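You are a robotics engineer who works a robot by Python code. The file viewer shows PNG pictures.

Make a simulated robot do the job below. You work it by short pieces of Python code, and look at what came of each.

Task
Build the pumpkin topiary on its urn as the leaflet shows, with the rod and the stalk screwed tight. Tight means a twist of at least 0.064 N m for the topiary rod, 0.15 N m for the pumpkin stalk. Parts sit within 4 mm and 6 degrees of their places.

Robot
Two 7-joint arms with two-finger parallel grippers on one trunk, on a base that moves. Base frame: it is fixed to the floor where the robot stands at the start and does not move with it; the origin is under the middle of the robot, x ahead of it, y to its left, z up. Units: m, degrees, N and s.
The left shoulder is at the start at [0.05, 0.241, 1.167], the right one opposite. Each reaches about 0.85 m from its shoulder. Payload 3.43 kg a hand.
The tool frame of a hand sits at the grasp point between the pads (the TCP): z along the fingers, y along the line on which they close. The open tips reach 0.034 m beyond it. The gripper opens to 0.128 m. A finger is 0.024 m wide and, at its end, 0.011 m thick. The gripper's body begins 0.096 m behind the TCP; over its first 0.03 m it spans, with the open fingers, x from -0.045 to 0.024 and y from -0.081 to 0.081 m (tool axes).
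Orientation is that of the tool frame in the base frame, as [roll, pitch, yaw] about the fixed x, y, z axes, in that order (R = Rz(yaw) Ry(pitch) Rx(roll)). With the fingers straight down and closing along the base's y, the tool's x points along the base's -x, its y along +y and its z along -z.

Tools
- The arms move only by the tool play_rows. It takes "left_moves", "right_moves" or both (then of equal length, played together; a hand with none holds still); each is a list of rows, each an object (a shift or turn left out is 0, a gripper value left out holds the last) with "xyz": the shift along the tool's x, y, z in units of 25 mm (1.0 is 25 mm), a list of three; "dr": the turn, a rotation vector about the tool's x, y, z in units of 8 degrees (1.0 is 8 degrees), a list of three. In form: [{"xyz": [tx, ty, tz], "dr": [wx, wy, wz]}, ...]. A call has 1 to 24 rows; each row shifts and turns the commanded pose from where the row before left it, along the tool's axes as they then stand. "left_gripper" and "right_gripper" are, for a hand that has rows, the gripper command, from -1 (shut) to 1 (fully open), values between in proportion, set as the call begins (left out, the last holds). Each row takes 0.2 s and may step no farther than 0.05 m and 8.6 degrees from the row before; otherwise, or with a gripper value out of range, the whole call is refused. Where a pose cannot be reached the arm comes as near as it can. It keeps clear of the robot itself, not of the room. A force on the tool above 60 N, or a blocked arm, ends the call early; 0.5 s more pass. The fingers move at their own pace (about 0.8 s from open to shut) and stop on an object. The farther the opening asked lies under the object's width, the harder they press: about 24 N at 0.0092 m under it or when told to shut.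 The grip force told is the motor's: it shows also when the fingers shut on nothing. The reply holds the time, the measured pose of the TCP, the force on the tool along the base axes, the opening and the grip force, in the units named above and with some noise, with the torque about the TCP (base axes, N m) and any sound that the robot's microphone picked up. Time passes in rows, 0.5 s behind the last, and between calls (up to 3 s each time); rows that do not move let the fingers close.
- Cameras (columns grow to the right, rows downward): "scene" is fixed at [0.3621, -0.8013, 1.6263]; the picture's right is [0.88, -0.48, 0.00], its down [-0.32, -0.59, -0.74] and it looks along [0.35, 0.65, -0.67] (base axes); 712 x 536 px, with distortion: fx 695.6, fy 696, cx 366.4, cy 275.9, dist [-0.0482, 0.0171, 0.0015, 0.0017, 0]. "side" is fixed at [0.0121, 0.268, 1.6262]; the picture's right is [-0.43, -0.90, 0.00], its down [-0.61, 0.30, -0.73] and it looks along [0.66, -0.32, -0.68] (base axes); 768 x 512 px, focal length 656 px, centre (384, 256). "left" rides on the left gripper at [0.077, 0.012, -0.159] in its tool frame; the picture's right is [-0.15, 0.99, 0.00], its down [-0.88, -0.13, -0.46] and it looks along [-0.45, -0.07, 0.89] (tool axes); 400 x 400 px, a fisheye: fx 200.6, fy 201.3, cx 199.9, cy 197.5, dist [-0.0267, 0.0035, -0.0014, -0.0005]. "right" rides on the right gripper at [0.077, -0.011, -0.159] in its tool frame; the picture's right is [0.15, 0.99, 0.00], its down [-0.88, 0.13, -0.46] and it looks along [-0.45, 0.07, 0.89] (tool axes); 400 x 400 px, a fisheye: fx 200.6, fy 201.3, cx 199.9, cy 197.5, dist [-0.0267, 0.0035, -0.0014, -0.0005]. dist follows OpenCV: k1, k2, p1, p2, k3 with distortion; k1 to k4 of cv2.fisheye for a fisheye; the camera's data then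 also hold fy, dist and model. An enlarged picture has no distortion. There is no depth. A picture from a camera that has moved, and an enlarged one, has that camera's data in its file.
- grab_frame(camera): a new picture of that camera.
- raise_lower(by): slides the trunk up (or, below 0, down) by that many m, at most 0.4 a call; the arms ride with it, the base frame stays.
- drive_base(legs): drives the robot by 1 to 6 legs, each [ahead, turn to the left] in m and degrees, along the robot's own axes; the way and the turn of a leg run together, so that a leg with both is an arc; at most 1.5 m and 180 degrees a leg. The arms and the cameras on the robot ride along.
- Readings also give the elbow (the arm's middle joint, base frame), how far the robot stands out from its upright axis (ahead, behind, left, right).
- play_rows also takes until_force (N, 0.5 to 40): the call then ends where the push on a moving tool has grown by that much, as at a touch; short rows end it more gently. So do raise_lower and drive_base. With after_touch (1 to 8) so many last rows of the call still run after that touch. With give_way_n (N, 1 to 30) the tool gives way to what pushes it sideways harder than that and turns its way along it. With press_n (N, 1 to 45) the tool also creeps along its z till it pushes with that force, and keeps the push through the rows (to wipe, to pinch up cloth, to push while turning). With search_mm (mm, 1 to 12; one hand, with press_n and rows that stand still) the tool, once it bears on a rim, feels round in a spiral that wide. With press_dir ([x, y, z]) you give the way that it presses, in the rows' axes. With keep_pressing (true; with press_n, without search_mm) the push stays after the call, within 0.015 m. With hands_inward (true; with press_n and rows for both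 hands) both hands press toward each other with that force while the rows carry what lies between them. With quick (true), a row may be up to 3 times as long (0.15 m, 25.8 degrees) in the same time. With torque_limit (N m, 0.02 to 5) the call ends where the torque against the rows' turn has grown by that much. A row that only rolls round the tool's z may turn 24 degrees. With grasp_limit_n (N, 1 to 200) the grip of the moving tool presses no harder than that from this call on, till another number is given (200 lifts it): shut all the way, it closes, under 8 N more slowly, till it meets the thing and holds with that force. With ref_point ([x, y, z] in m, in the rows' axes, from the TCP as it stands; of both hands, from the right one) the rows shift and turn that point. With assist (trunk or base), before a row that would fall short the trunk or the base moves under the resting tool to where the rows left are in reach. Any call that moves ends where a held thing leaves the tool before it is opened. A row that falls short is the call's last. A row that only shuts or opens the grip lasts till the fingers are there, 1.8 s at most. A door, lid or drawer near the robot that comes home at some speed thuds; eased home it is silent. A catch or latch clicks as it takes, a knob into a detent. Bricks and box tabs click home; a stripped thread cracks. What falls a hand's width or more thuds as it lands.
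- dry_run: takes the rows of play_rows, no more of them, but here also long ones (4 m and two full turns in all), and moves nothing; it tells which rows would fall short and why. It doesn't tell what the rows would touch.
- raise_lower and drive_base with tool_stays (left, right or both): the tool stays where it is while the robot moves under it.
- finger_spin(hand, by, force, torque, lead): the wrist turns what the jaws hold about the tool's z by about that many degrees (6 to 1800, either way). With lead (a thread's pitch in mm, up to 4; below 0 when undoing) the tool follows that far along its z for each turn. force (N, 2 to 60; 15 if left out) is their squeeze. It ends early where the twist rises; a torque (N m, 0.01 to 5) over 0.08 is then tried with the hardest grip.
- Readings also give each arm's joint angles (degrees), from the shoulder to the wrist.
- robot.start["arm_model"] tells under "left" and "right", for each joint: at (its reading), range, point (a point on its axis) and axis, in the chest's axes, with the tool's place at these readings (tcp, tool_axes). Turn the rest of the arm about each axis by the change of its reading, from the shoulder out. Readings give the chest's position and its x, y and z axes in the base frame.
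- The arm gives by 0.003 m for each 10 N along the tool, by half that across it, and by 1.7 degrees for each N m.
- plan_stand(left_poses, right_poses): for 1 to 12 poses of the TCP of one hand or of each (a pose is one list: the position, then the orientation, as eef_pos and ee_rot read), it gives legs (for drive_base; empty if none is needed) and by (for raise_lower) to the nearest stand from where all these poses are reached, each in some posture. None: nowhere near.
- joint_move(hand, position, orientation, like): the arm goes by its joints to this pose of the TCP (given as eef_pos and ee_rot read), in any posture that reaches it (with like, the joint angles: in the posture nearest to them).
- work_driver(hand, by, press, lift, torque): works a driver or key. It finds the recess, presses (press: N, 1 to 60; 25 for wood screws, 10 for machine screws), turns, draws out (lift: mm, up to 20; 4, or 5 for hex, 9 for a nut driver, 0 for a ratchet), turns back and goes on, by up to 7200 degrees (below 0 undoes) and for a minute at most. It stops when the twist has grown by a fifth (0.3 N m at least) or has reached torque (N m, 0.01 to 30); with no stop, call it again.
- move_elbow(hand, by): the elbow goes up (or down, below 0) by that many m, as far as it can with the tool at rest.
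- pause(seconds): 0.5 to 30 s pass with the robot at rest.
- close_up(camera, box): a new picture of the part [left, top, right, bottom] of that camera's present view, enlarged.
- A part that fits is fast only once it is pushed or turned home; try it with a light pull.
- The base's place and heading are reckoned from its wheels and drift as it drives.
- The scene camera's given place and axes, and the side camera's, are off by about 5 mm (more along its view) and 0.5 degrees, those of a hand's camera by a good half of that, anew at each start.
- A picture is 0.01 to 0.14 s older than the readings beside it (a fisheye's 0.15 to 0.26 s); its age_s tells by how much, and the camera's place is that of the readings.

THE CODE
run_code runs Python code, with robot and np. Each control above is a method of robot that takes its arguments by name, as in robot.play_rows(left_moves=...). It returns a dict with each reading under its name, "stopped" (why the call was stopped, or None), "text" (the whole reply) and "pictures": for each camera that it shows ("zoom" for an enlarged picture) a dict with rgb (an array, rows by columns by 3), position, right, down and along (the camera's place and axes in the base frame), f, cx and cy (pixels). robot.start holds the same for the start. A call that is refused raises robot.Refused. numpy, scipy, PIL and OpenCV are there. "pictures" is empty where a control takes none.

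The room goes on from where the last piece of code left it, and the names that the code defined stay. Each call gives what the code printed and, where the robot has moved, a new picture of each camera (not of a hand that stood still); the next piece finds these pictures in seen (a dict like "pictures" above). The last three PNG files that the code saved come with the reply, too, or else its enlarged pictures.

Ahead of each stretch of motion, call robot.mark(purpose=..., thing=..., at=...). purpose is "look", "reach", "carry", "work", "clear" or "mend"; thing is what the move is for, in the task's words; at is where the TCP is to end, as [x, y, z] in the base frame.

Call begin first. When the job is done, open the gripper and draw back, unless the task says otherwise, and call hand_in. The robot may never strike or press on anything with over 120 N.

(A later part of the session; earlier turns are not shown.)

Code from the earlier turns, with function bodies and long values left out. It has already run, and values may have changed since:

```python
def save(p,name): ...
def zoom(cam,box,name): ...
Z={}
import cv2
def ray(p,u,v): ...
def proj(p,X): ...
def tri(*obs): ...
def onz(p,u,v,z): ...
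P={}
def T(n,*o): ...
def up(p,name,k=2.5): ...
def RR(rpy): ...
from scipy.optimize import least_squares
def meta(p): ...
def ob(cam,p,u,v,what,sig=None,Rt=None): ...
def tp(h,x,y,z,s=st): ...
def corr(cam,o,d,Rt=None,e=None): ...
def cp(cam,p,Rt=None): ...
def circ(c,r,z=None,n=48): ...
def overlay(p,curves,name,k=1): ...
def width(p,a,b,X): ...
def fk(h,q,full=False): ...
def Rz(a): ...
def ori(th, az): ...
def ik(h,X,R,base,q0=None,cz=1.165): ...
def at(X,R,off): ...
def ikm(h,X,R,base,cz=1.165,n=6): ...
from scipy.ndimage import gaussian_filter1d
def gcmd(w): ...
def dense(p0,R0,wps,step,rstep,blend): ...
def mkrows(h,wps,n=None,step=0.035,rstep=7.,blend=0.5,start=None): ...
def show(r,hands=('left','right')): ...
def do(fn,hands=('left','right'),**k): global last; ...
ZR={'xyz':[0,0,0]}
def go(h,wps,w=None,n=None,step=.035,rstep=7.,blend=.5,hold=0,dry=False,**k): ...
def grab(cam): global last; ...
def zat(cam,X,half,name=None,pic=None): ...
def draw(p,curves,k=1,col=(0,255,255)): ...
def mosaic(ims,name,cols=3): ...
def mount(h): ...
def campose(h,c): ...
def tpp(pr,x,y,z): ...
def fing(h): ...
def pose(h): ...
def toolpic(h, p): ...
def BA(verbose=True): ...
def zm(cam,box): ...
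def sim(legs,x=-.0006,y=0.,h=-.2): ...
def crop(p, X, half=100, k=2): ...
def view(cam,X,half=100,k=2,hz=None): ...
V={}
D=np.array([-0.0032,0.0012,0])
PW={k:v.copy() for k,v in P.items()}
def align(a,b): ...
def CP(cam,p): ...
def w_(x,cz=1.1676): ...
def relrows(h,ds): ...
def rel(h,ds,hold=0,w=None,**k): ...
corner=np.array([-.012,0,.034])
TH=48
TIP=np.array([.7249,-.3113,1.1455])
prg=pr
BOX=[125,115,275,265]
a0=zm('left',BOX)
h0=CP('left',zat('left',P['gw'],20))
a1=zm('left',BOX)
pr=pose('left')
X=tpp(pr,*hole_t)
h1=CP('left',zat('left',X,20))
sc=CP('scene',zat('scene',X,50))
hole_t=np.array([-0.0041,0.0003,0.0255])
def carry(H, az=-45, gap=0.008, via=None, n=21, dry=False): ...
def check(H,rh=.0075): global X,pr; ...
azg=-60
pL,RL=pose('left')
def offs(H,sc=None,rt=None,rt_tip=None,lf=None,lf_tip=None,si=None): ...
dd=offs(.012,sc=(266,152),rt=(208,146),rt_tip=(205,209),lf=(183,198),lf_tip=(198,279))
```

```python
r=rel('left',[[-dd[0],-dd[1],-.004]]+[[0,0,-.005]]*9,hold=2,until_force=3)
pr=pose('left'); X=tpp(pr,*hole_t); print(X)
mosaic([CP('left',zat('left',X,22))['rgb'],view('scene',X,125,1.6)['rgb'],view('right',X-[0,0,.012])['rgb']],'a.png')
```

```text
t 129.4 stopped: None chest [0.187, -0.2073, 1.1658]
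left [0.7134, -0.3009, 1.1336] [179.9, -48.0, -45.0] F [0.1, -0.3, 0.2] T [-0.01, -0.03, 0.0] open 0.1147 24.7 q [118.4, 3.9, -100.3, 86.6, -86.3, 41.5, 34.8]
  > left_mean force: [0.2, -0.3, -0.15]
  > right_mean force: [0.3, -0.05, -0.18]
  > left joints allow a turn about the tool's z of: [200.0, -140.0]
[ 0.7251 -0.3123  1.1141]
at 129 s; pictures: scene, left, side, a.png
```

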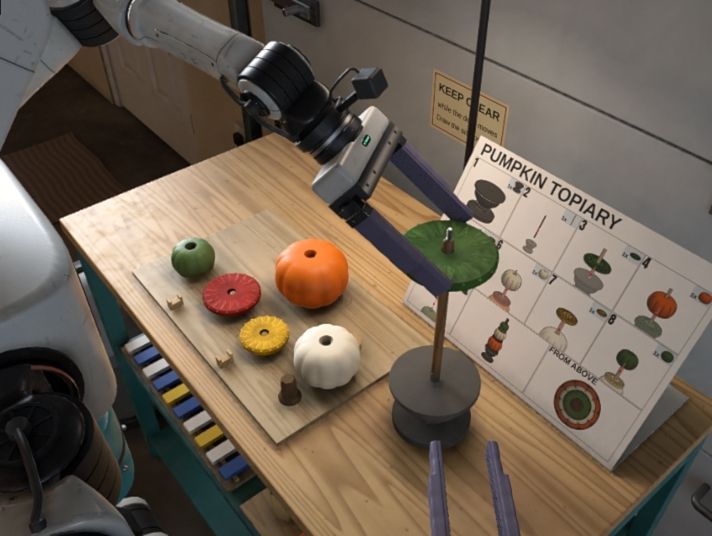

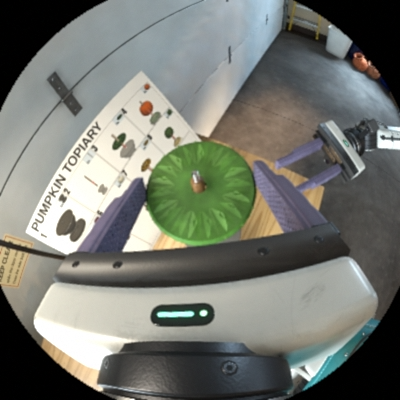

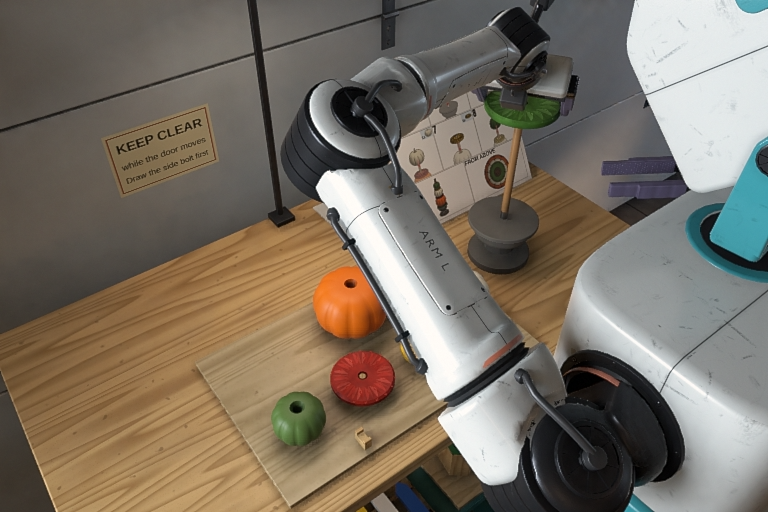

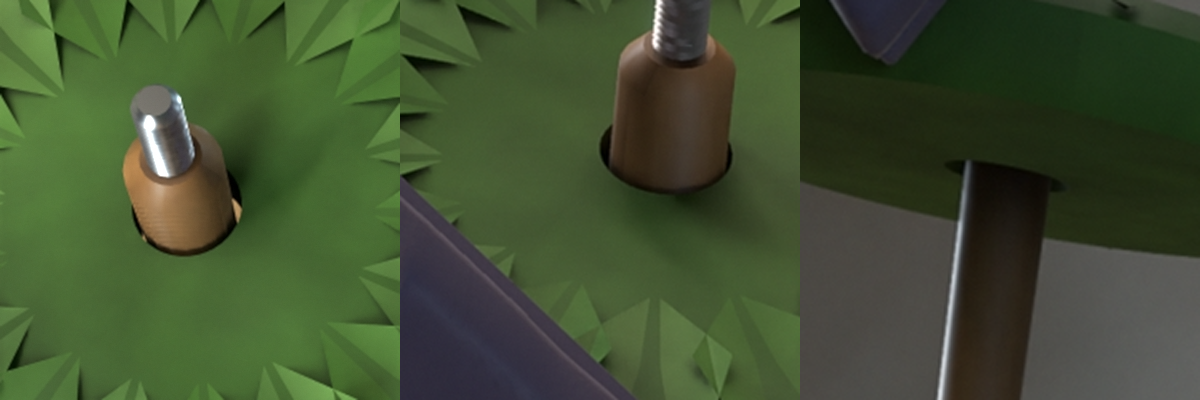

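```python
def slide(ztop,step=.014):
    pr=pose('left'); X=tpp(pr,*hole_t); dz=X[2]-ztop-.008
    if dz>.012:
        n=int(np.ceil(dz/step))+1; w=np.ones(n); w[0]=w[-1]=.5
        rel('left',[[0,0,-dz*k/w.sum()] for k in w])
        r=rel('left',[[0,0,-.002]]*9,until_force=3)
    else:
        r=rel('left',[[0,0,-.002]]*int(9+np.ceil(dz/.002)),until_force=3)
    pr=pose('left'); print(tpp(pr,*hole_t)); return r
r=slide(.900)
pr=pose('left'); X=tpp(pr,*hole_t)
mosaic([CP('left',zat('left',X,22))['rgb'],zat('right',X,45)['rgb'],zoom('scene',[370,335,500,455],'b.png')['rgb']],'a.png')
```

```text
t 133.0 stopped: None chest [0.1888, -0.2073, 1.1676]
left [0.7141, -0.3016, 0.9286] [179.9, -48.0, -45.0] F [0.0, 0.8, 0.6] T [-0.03, 0.03, 0.02] open 0.1147 24.2 q [98.1, 0.6, -114.0, 89.4, -126.3, 30.2, 61.5]
  > left joints allow a turn about the tool's z of: [120.0, -180.0]
t 134.8 stopped: stopped in row 7 (left hand): the force on the tool changed by as much as was asked; the commanded pose now lies on the row's line, as far along as the tool got chest [0.1867, -0.2081, 1.1685]
left [0.7136, -0.3003, 0.9205] [179.9, -48.1, -44.9] F [0.3, 0.0, 1.3] T [0.0, -0.04, -0.02] open 0.1147 23.5 q [97.3, 0.3, -114.9, 89.0, -128.3, 29.6, 63.1]
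  > left joints allow a turn about the tool's z of: [300.0, -180.0]
  > stopped in row 7 (left hand): the force on the tool changed by as much as was asked; the commanded pose now lies on the row's line, as far along as the tool got
[ 0.7248 -0.3115  0.9005]
at 135 s; pictures: scene, left, side, b.png
```

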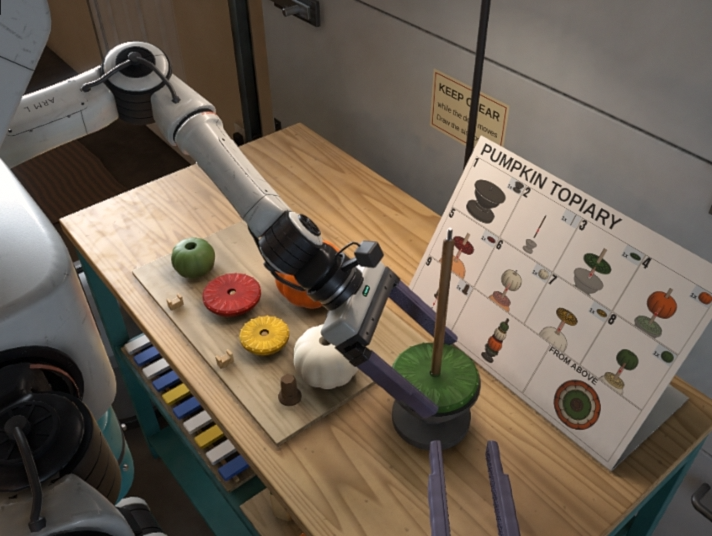

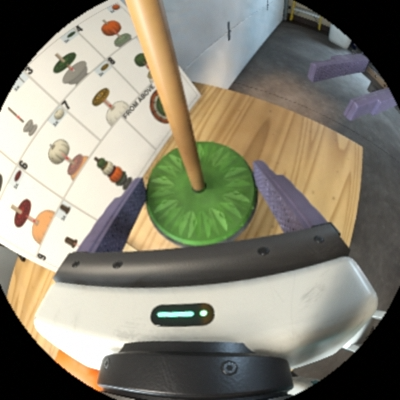

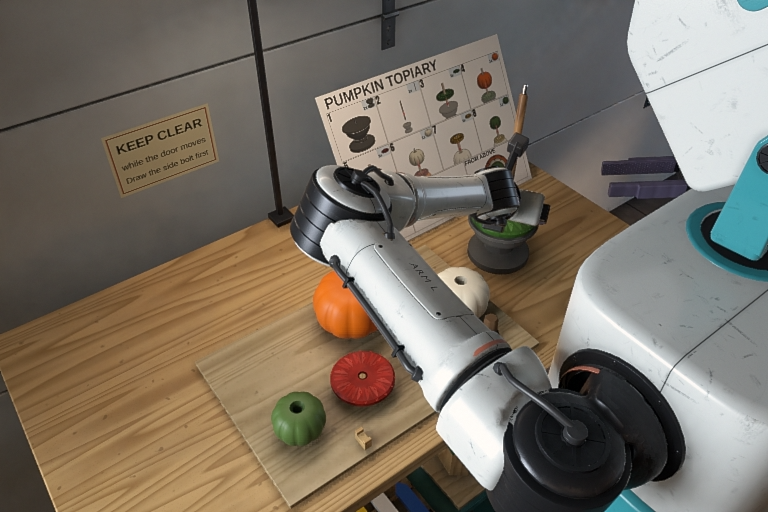

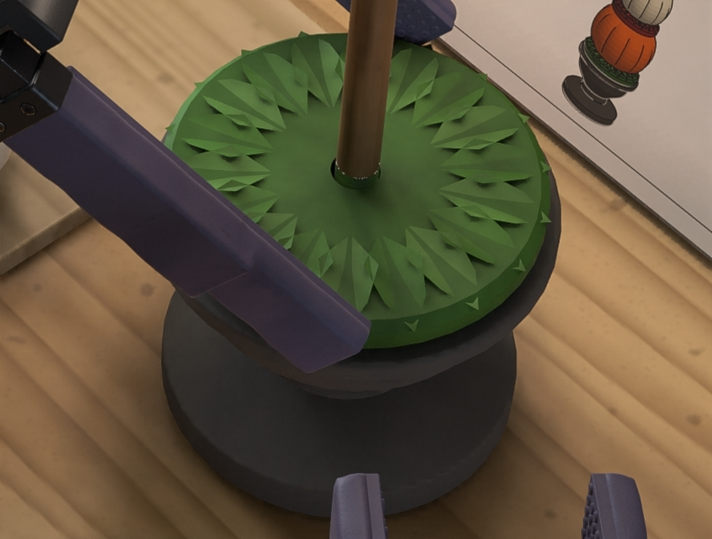

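```python
from scipy.ndimage import map_coordinates
DIM={'orange':(.0612,.086),'white':(.0496,.069),'gp':(.0374,.056)}
ims=[]
for n,pics in[('orange',[('scene','all_sc'),('side','s3')]),('white',[('scene','all_sc'),('side','s1')]),('gp',[('scene','all_sc'),('side','s3')])]:
    Rr_,H=DIM[n]; c=PW[n]+D-[0,0,H/2]
    for cam,k in pics:
        q=cp(cam,Z[k]); A_,L_=np.meshgrid(np.radians(np.arange(0,360,.25)),np.radians(np.arange(60,0,-.5)))
        Xs=c+np.stack([Rr_*np.cos(L_)**.85*np.cos(A_),Rr_*np.cos(L_)**.85*np.sin(A_),H/2*np.sin(L_)**.85],-1)
        uv=proj(q,Xs.reshape(-1,3)).reshape(*A_.shape,2).astype(np.float32)
        im=cv2.remap(np.ascontiguousarray(q['rgb']),uv[...,0],uv[...,1],cv2.INTER_CUBIC).astype(float).mean(2)
        im=np.clip(128+8*(im-gaussian_filter1d(im,40,axis=1)),0,255).astype(np.uint8); im=np.dstack([im]*3).copy()
        for a in range(0,360,36): cv2.putText(im,'|%d'%a,(a*4,12),0,.4,(0,255,255))
        cv2.putText(im,n+cam,(0,60),0,.6,(255,255,0)); ims.append(im)
mosaic(ims,'a.png',1)
```

```text
at 135 s; pictures: a.png
```

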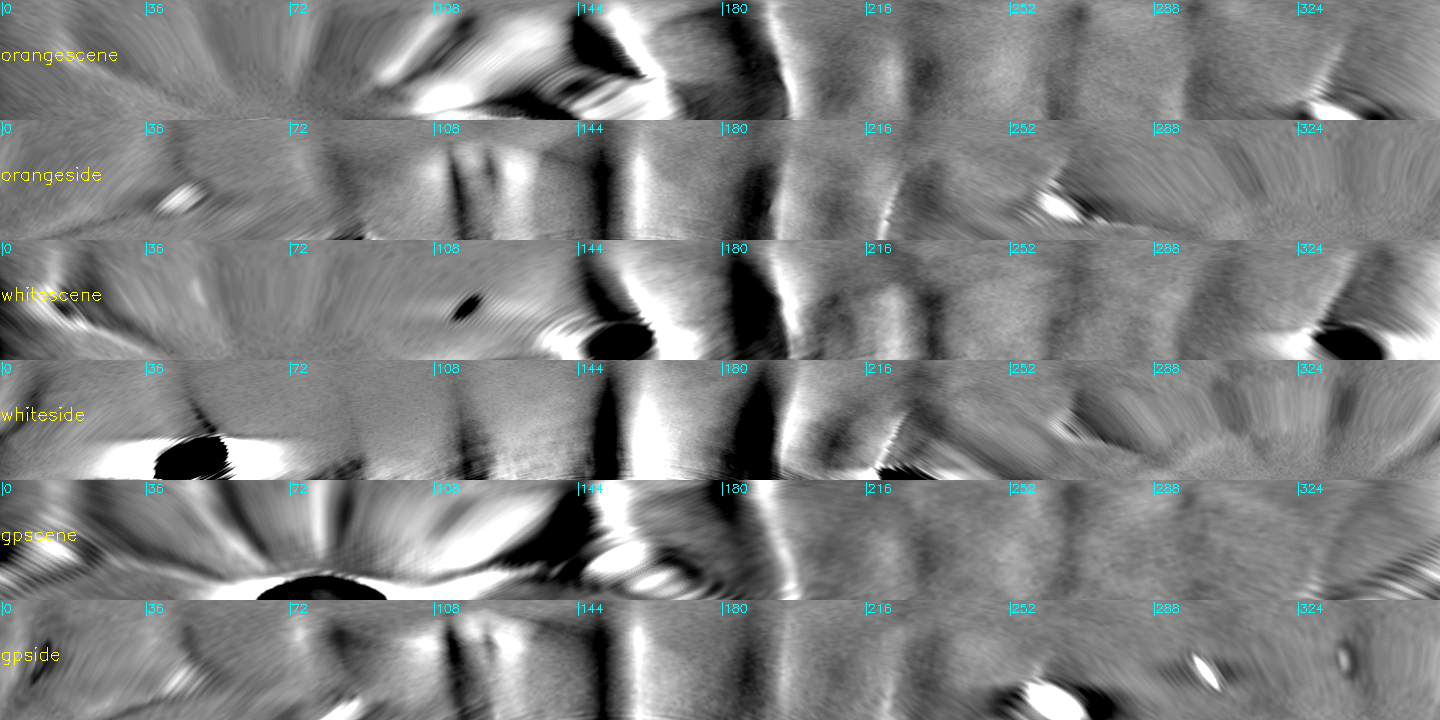

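```python
def release(w,thing):
    robot.mark(purpose='clear',thing=thing,at=pose('left')[0].tolist())
    return do('play_rows',('left',),left_moves=[ZR],left_gripper=gcmd(w))
def lookpick(n,rh,rad,zq):
    global pr
    pr=pose('left'); z=CP('left',zat('left',[*P[n][:2],zq],90)); V['h']=CP('left',zat('left',P[n],25))
    cur=fing('left')+[circ(P[n],rh),circ(P[n],rad,zq)]
    mosaic([draw(z,cur,2),draw(V['h'],cur,2)],'a.png'); print(pr[0],proj(V['h'],P[n])*2)
r=release(.128,'green wreath')
azg=-43.2; Rg=ori(TH,azg); hg=Rz(azg)[:,0]
zq=.851; Tg=at([*P['orange'][:2],zq],Rg,[0,0,.010])
pL,RL=pose('left')
wps=[(pL-hg*.02+[0,0,.03],RL),(pL-hg*.075+[0,0,.06],RL),(Tg+[0,-.02,.125],Rg),(Tg+[0,0,.095],Rg),(Tg+[0,0,.055],Rg)]
t=robot.dry_run(left_moves=mkrows('left',wps+[(Tg,Rg)]))['text'];print(t)
if 'every row' in t:
    robot.mark(purpose='reach',thing='orange pumpkin',at=Tg.tolist())
    r=go('left',wps,hold=2,blend=.4)
    lookpick('orange',.0104,.061,zq)
```

```text
t 135.5 stopped: None chest [0.1868, -0.2081, 1.1685]
left [0.7136, -0.3002, 0.9204] [179.9, -48.1, -44.9] F [-0.4, 0.0, 0.1] T [0.02, 0.02, 0.01] open 0.1279 0.0 q [97.3, 0.3, -114.9, 89.0, -128.3, 29.6, 63.1]
  > left_mean force: [0.11, 0.05, -0.06]
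  > right_mean force: [-0.13, -0.09, 0.13]
  > left joints allow a turn about the tool's z of: [300.0, -180.0]
every row is in reach
t 138.6 stopped: None chest [0.187, -0.208, 1.167]
left [0.6796, 0.0012, 0.9135] [-179.8, -47.7, -43.2] F [-0.5, 0.0, 0.2] T [-0.01, 0.0, 0.01] open 0.1279 0.0 q [100.8, 50.7, -121.8, 109.6, -98.2, 18.1, 8.3]
  > left_mean force: [-0.25, 0.06, 0.1]
  > right_mean force: [-0.04, -0.13, -0.06]
  > left joints allow a turn about the tool's z of: [250.0, -170.0]
[0.6798 0.0016 0.9135] [392.3596 395.3464]
at 139 s; pictures: scene, left, side, a.png
```

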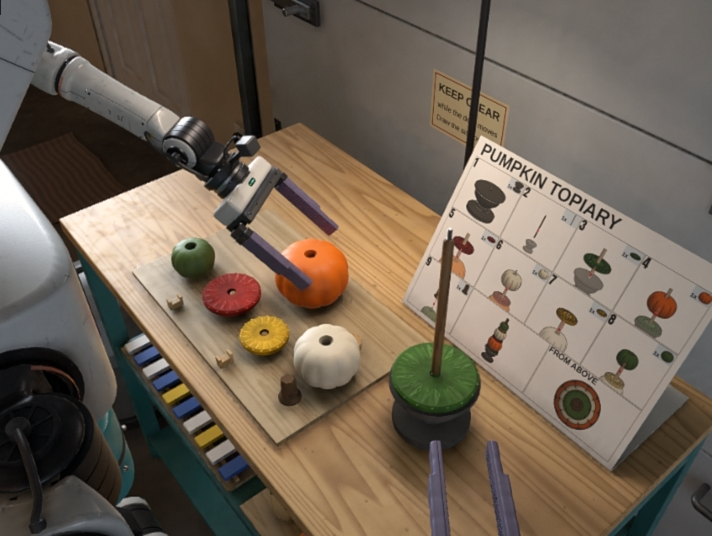

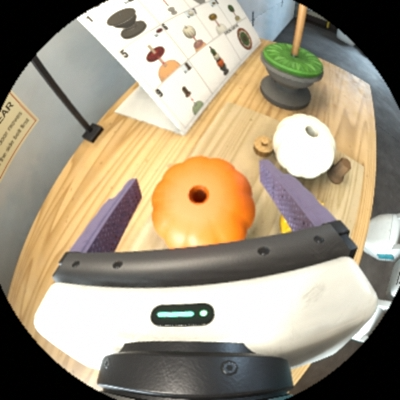

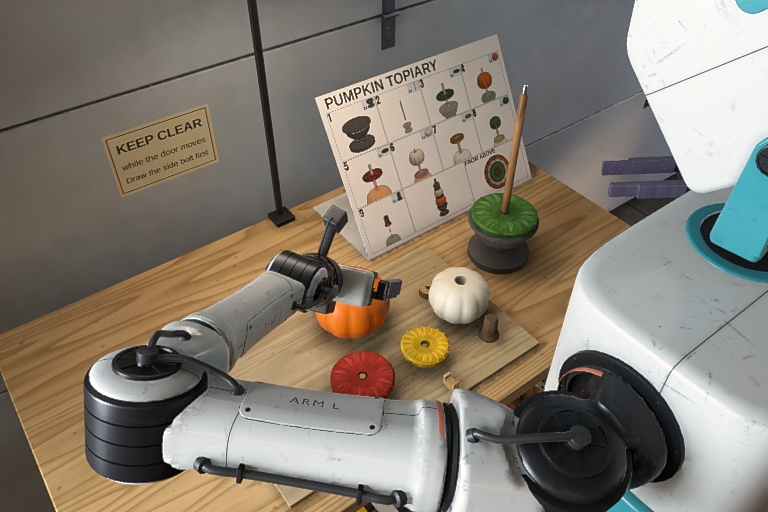

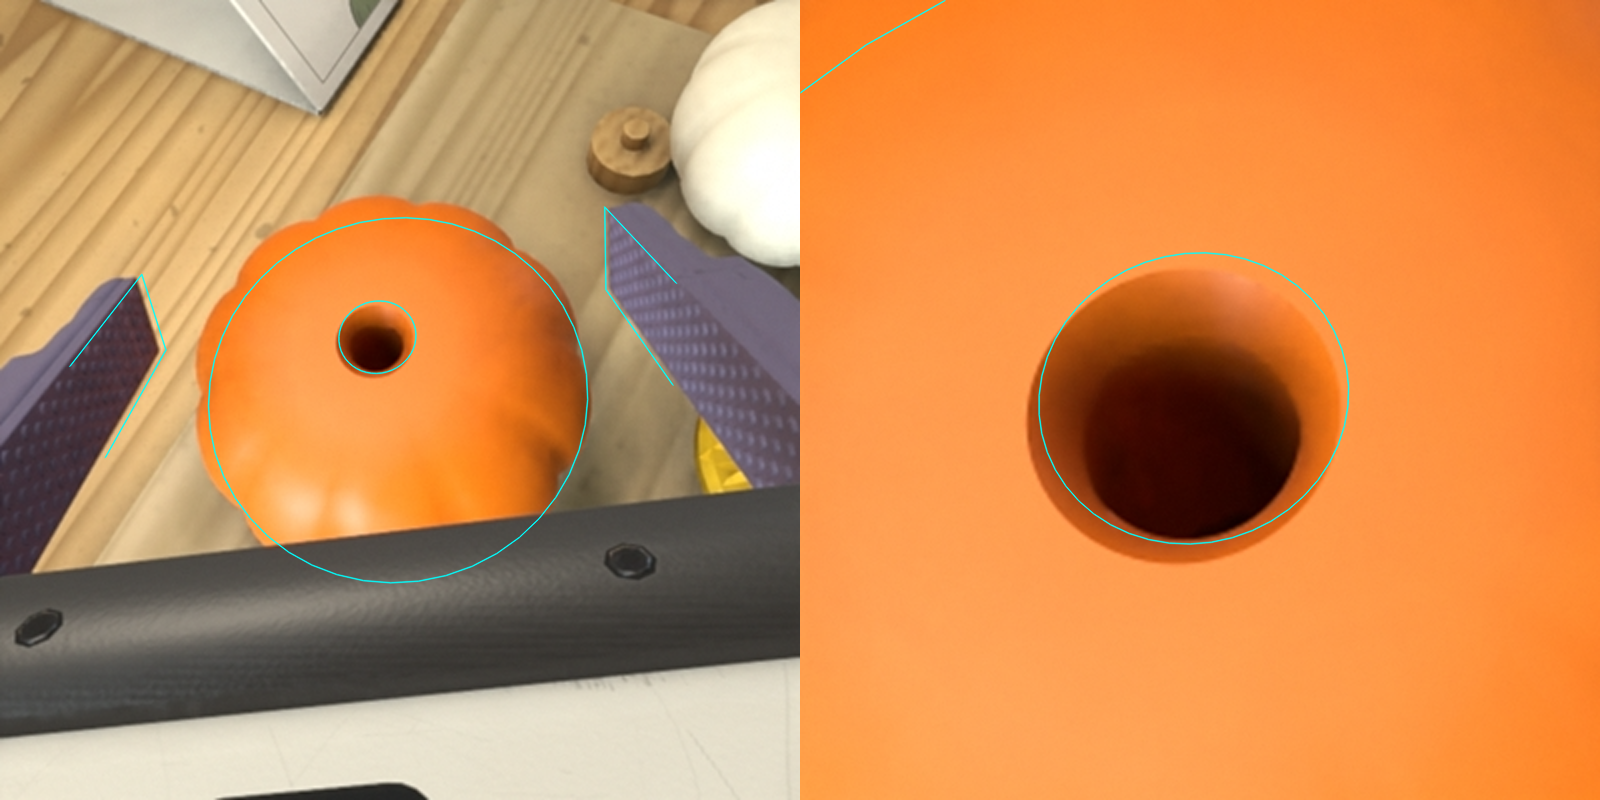

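```python
P['orange']=onz(V['h'],384/2,416/2,P['orange'][2]); print(P['orange'])
Tg=at([*P['orange'][:2],zq],Rg,[0,0,.010])
r=go('left',[(Tg+[0,0,.045],Rg),(Tg,Rg)],step=.008,until_force=3.5,blend=0)
def grip(n,thing,rh,place_z):
    global prg,hole_t,a1,V
    r=do('play_rows',('left',),left_moves=[ZR,ZR],left_gripper=-1)
    prg=pose('left'); hole_t=prg[1].T@(P[n]-prg[0]); a1=zm('left',BOX)
    V['h']=CP('left',zat('left',P[n],25)); V['s']=CP('scene',zat('scene',P[n],50))
    mosaic([draw(a1,[],1),draw(V['h'],[circ(P[n],rh)],1),draw(V['s'],[circ(P[n],rh)])],'a.png'); print(hole_t,proj(V['h'],P[n]))
if r['stopped'] is None: grip('orange','orange pumpkin',.0104,0)
```

```text
[ 0.6852 -0.0014  0.8938]
t 141.3 stopped: None chest [0.1871, -0.2079, 1.167]
left [0.6809, 0.0026, 0.8568] [179.9, -48.3, -43.1] F [0.3, 0.1, -0.8] T [-0.02, 0.0, 0.04] open 0.1279 0.0 q [91.1, 49.3, -120.5, 105.1, -107.5, 13.1, 11.8]
  > left joints allow a turn about the tool's z of: [250.0, -180.0]
t 142.3 stopped: None chest [0.1871, -0.2079, 1.167]
left [0.6811, 0.0027, 0.8568] [180.0, -48.3, -43.2] F [0.2, 0.9, 0.1] T [-0.03, -0.01, 0.01] open 0.1163 23.9 q [91.0, 49.3, -120.4, 105.1, -107.8, 13.2, 11.9]
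  > left_mean force: [-0.24, 0.19, 0.16]
  > right_mean force: [-0.04, 0.24, -0.05]
  > left joints allow a turn about the tool's z of: [250.0, -180.0]
[ 0.0315  0.0004 -0.0194] [187.8658 209.4526]
at 142 s; pictures: scene, left, side
```

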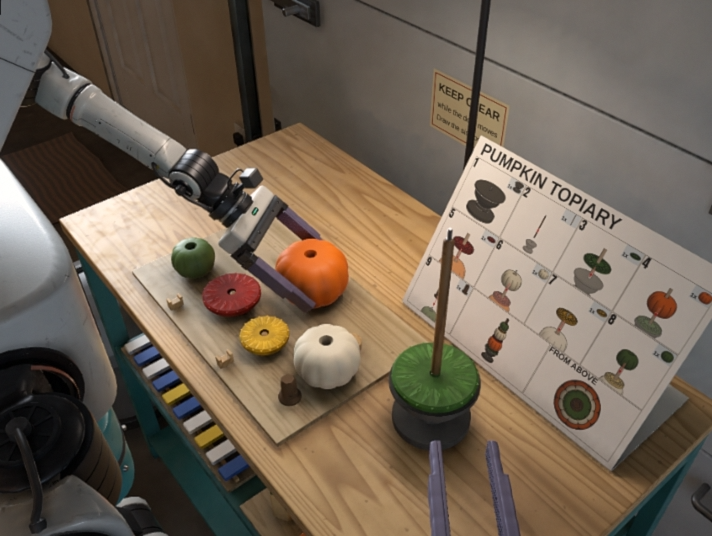

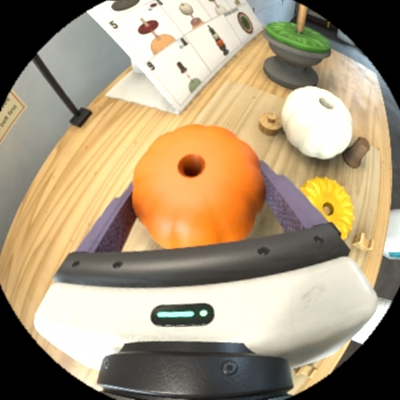

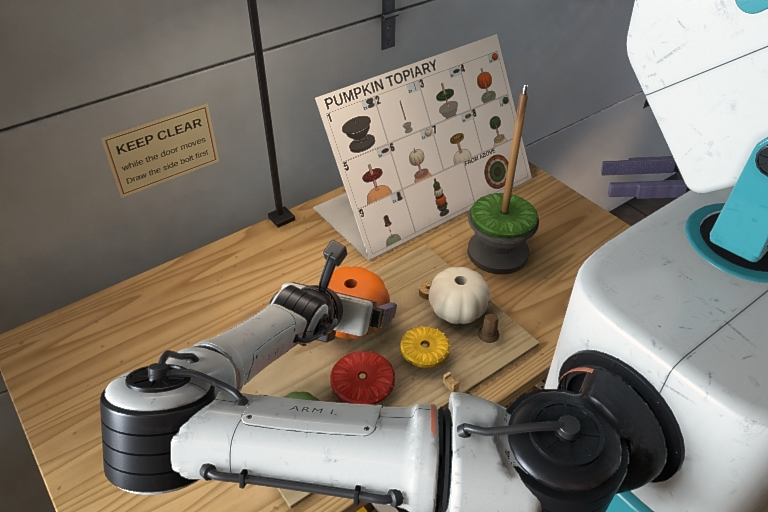

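```python
robot.mark(purpose='carry',thing='orange pumpkin',at=[.72,-.306,.949])
pL,RL=pose('left')
r=carry(.085,az=azg,via=[(pL+[0,0,.06],RL)],n=20)
check(.085,.0104)
```

```text
every row is in reach
t 146.8 stopped: None chest [0.1873, -0.2074, 1.1678]
left [0.7195, -0.3081, 1.2006] [180.0, -48.3, -43.2] F [0.0, 0.3, -0.9] T [0.0, -0.02, -0.02] open 0.1164 24.2 q [124.6, 1.0, -97.9, 78.3, -76.0, 46.4, 29.1]
  > left_mean force: [0.5, 0.09, -0.86]
  > right_mean force: [0.41, 0.22, -0.35]
  > left joints allow a turn about the tool's z of: [200.0, -200.0]
hole [ 0.724  -0.3125  1.2374] tip [ 0.7249 -0.3113  1.1455]
a [280.8254 155.0761] [207.0951 856.8386]
b [206.8275 200.2817] [ 72.1889 928.2101]
c [173.1018 198.9444] [299.8413 671.0398]
d [211.7807 159.9908] [206.0371 215.5657]
at 147 s; pictures: scene, left, side, a.png
```

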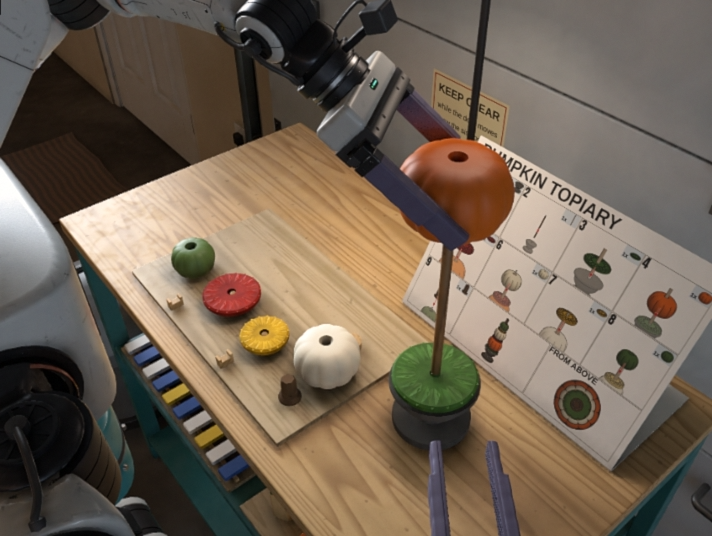

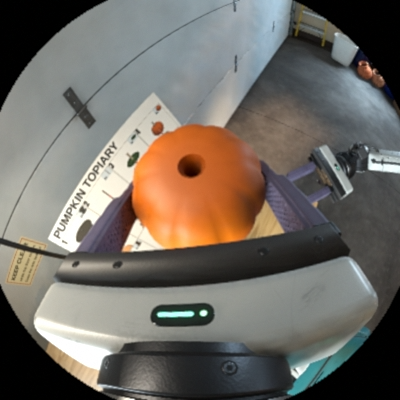

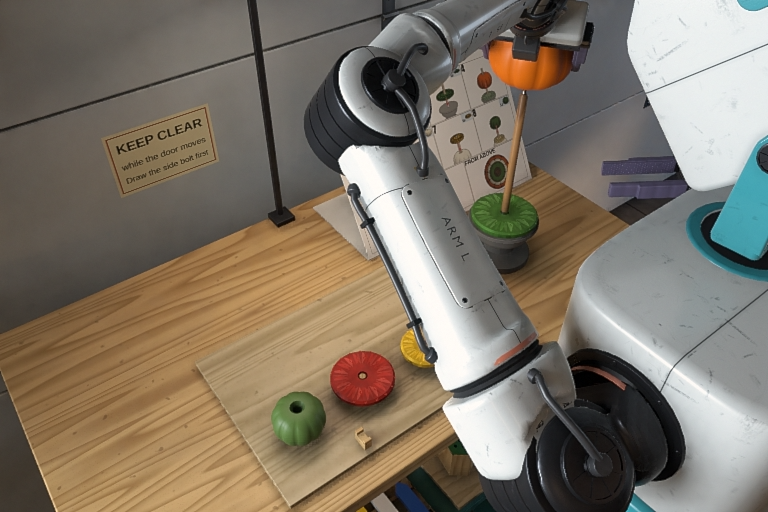

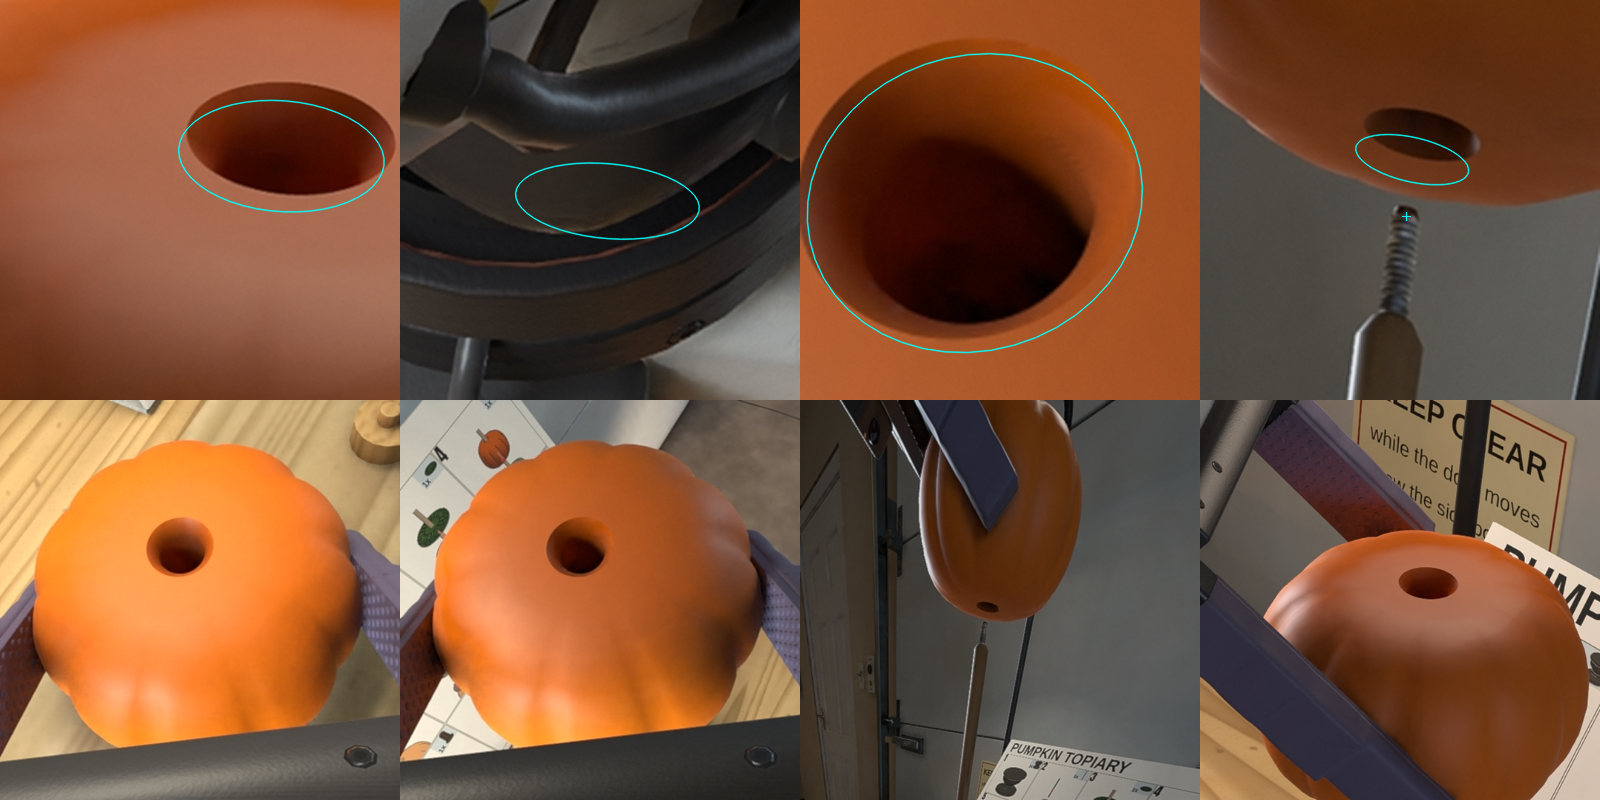

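```python
dd=offs(.085,sc=(291,138),rt=(222,134),rt_tip=(206,210))
Xh=TIP+dd; q=CP('side',zm('side',[470,20,600,110]))
def pump(Xh,Rr_,H): return [circ(Xh,Rr_*np.cos(a)**.85,Xh[2]-H/2-H/2*np.sin(a)**.85) for a in np.radians([0,20,40])]
mosaic([draw(q,pump(Xh,.0612,.085)+[np.array([TIP,TIP-[0,0,.1]])]+fing('left'),2)],'a.png')
```

```text
hole - tip [-0.0003 -0.0023  0.0943] reckoned [-0.0009 -0.0012  0.0919] [ 0.5 -0.3  0.1 -0.5  0.4 -0.3  0.2 -0.4  1. ]
at 147 s; pictures: a.png
```

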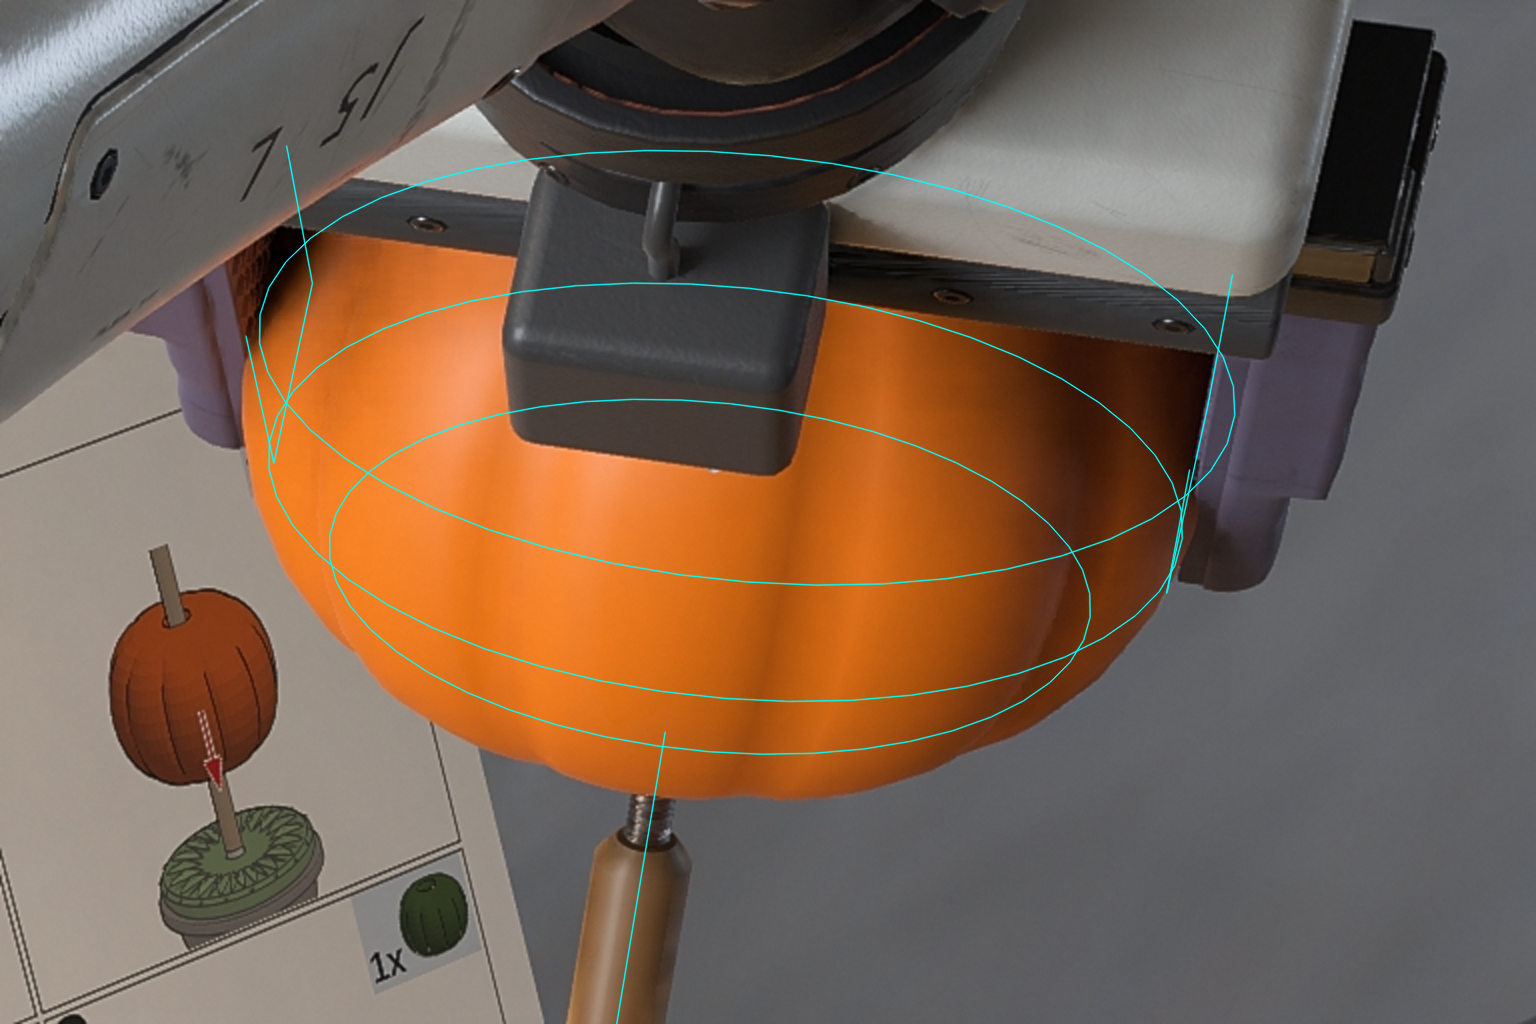

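```python
r=rel('left',[[-.0009,.0010,-.004]]+[[0,0,-.005]]*21,hold=2,until_force=3)
pr=pose('left'); X=tpp(pr,*hole_t); print(X)
mosaic([CP('left',zat('left',X,28))['rgb'],view('scene',X,160,1.25)['rgb'],zm('left',BOX)['rgb']],'a.png')
```

```text
t 151.8 stopped: None chest [0.1874, -0.2074, 1.1677]
left [0.7192, -0.3064, 1.0926] [179.9, -48.3, -43.1] F [-0.4, 0.6, -0.7] T [0.02, 0.02, 0.0] open 0.1164 23.7 q [120.0, 0.6, -109.2, 87.9, -90.6, 33.3, 44.1]
  > left_mean force: [-0.17, -0.11, -1.38]
  > right_mean force: [0.13, 0.1, -0.13]
  > left joints allow a turn about the tool's z of: [210.0, -130.0]
[ 0.7242 -0.3116  1.1299]
at 152 s; pictures: scene, left, side, a.png
```

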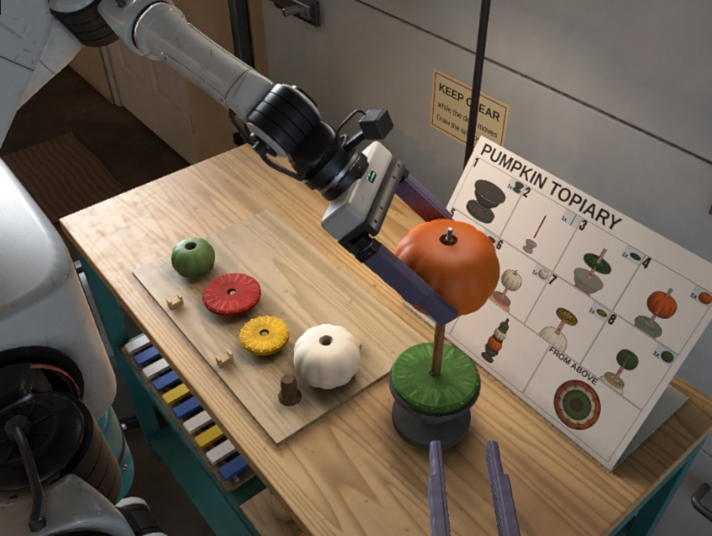

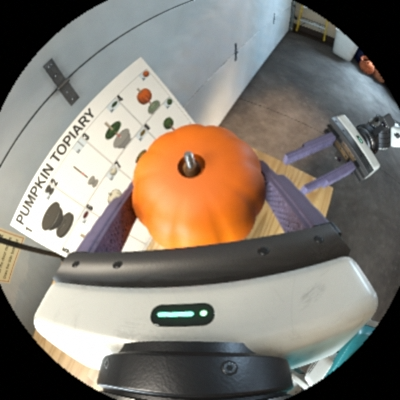

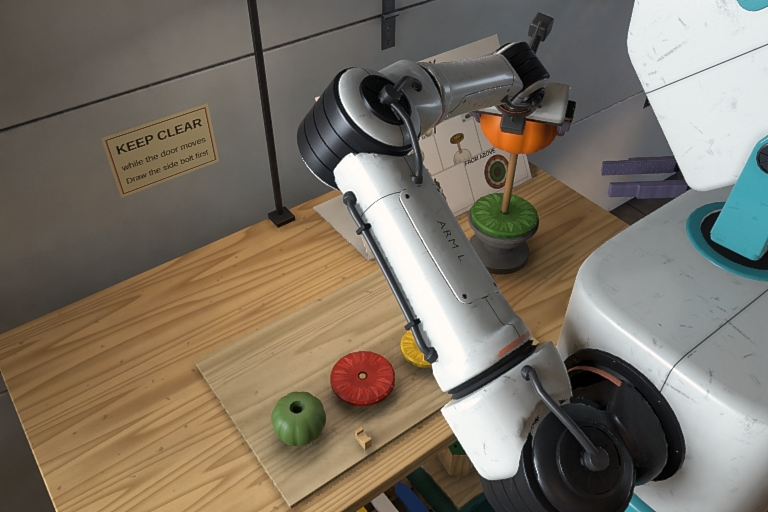

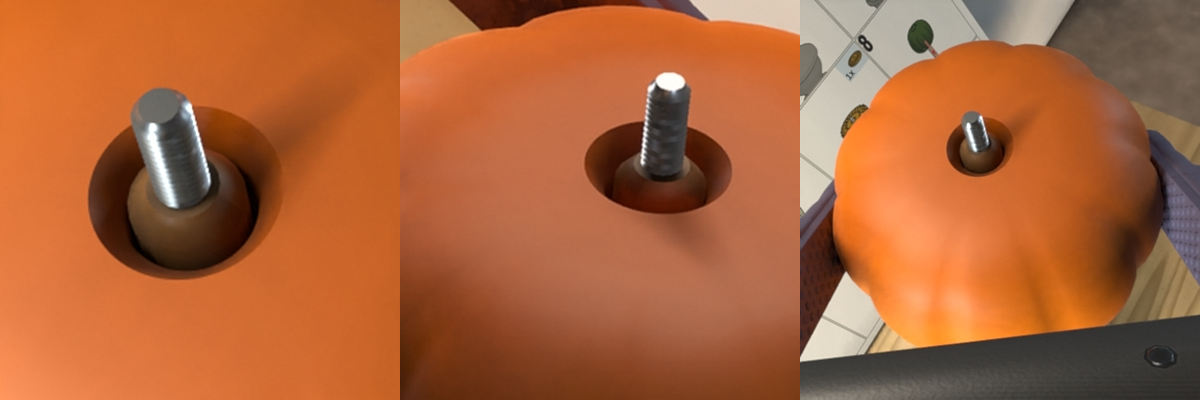

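```python
r=slide(.9855,step=.012)
def stackpic():
    mosaic([zm('right',[130,30,270,230])['rgb'],zm('scene',[360,200,530,460])['rgb']],'a.png')
stackpic()
```

```text
t 154.8 stopped: None chest [0.187, -0.2086, 1.1701]
left [0.7196, -0.3068, 0.9555] [179.9, -48.3, -43.1] F [-0.4, -0.4, -2.0] T [0.04, -0.02, 0.0] open 0.1164 24.2 q [105.6, -2.8, -117.7, 88.9, -122.5, 27.9, 67.4]
  > left joints allow a turn about the tool's z of: [80.0, -170.0]
t 156.7 stopped: stopped in row 7 (left hand): the force on the tool changed by as much as was asked; the commanded pose now lies on the row's line, as far along as the tool got chest [0.1869, -0.2086, 1.1703]
left [0.7196, -0.307, 0.9484] [179.9, -48.3, -43.1] F [0.2, -0.1, 0.8] T [-0.02, 0.01, 0.0] open 0.1164 23.9 q [104.4, -2.8, -117.9, 88.5, -124.1, 27.8, 68.0]
  > left joints allow a turn about the tool's z of: [80.0, -170.0]
  > stopped in row 7 (left hand): the force on the tool changed by as much as was asked; the commanded pose now lies on the row's line, as far along as the tool got
[ 0.724  -0.3115  0.9851]
at 157 s; pictures: scene, left, side, a.png
```

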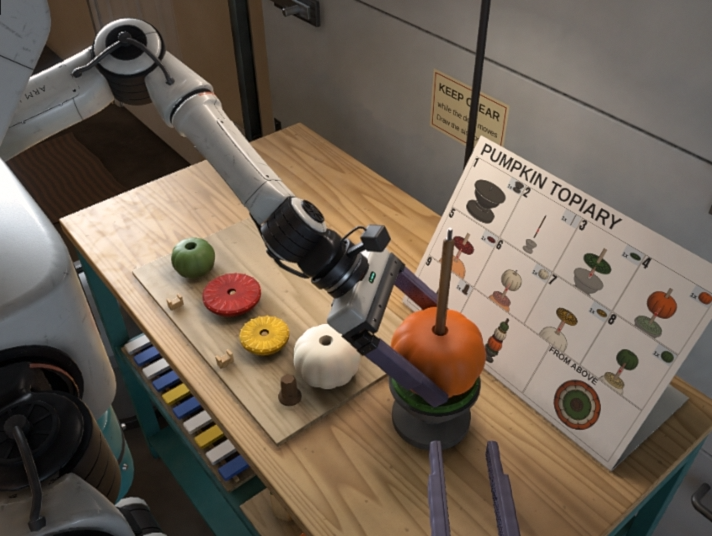

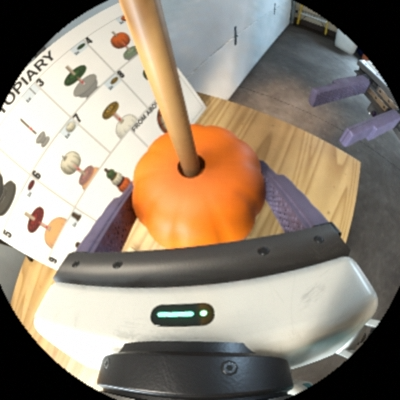

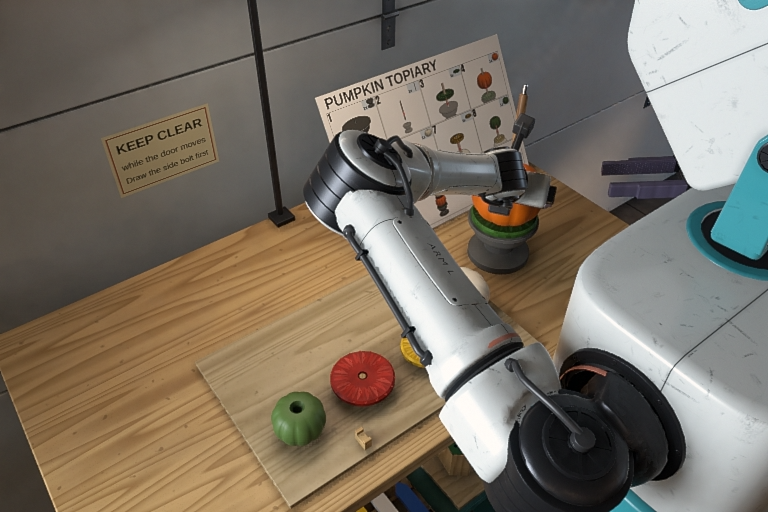

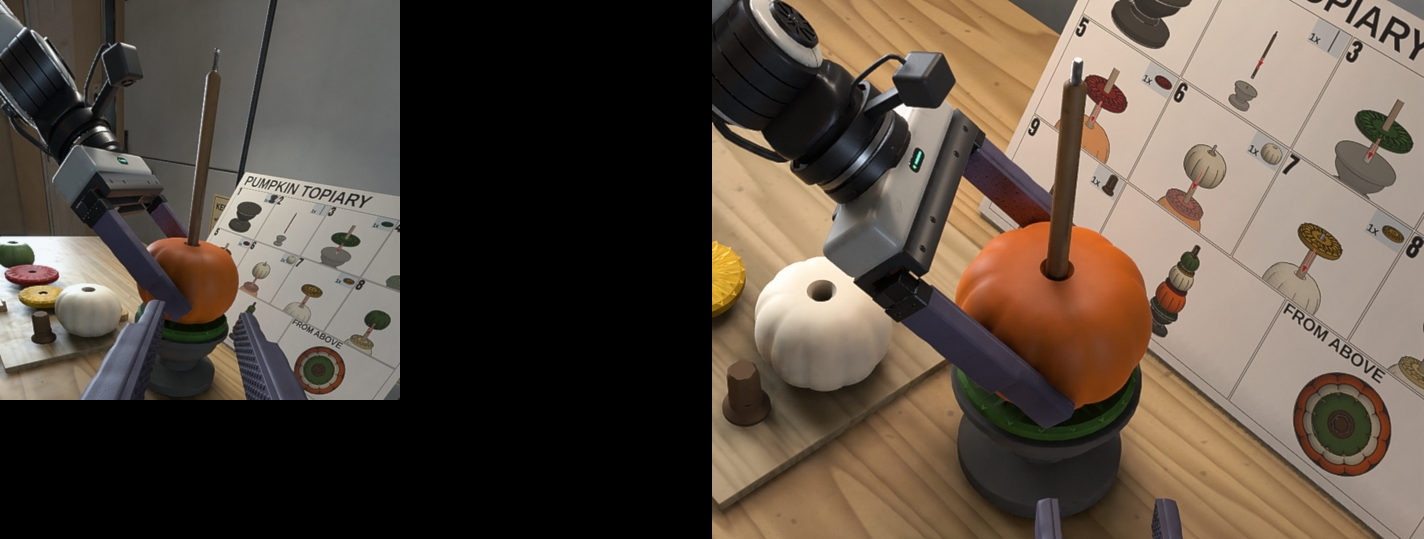

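```python
r=release(.128,'orange pumpkin')
hb=hg.copy()
azg=-40; Rg=ori(TH,azg); hg=Rz(azg)[:,0]
def wreathT(n): return np.array([*P[n][:2],P[n][2]-.012-.0025])+hg*.001-Rg@corner
Tg=wreathT('red')
pL,RL=pose('left')
wps=[(pL-hb*.095+[0,0,.035],RL),(Tg+[0,-.02,.10],Rg),(Tg+[0,0,.06],Rg),(Tg+[0,0,.035],Rg)]
t=robot.dry_run(left_moves=mkrows('left',wps+[(Tg,Rg)]))['text'];print(t)
if 'every row' in t:
    robot.mark(purpose='reach',thing='red wreath',at=Tg.tolist())
    r=go('left',wps,hold=2,blend=.4)
    lookpick('red',.0075,.048,P['red'][2]-.003)
```

```text
t 157.4 stopped: None chest [0.1869, -0.2086, 1.1703]
left [0.7197, -0.3069, 0.9484] [179.9, -48.3, -43.1] F [-0.2, 0.3, 0.7] T [0.01, 0.02, 0.0] open 0.128 0.2 q [104.4, -2.8, -117.9, 88.5, -124.1, 27.8, 68.0]
  > left_mean force: [0.2, -0.46, 0.16]
  > right_mean force: [-0.15, -0.08, 0.06]
  > left joints allow a turn about the tool's z of: [80.0, -170.0]
every row is in reach
t 161.0 stopped: None chest [0.1869, -0.2086, 1.1705]
left [0.5441, 0.0465, 0.8855] [179.8, -48.1, -39.9] F [0.0, 1.1, -0.8] T [-0.02, 0.0, 0.01] open 0.128 0.1 q [93.1, 78.3, -123.1, 132.9, -125.9, 20.8, 18.9]
  > left_mean force: [0.33, 0.02, -0.17]
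  > right_mean force: [-0.29, -0.04, 0.11]
  > left joints allow a turn about the tool's z of: [210.0, -160.0]
[0.5435 0.0462 0.8861] [393.3731 398.945 ]
at 161 s; pictures: scene, left, side, a.png
```

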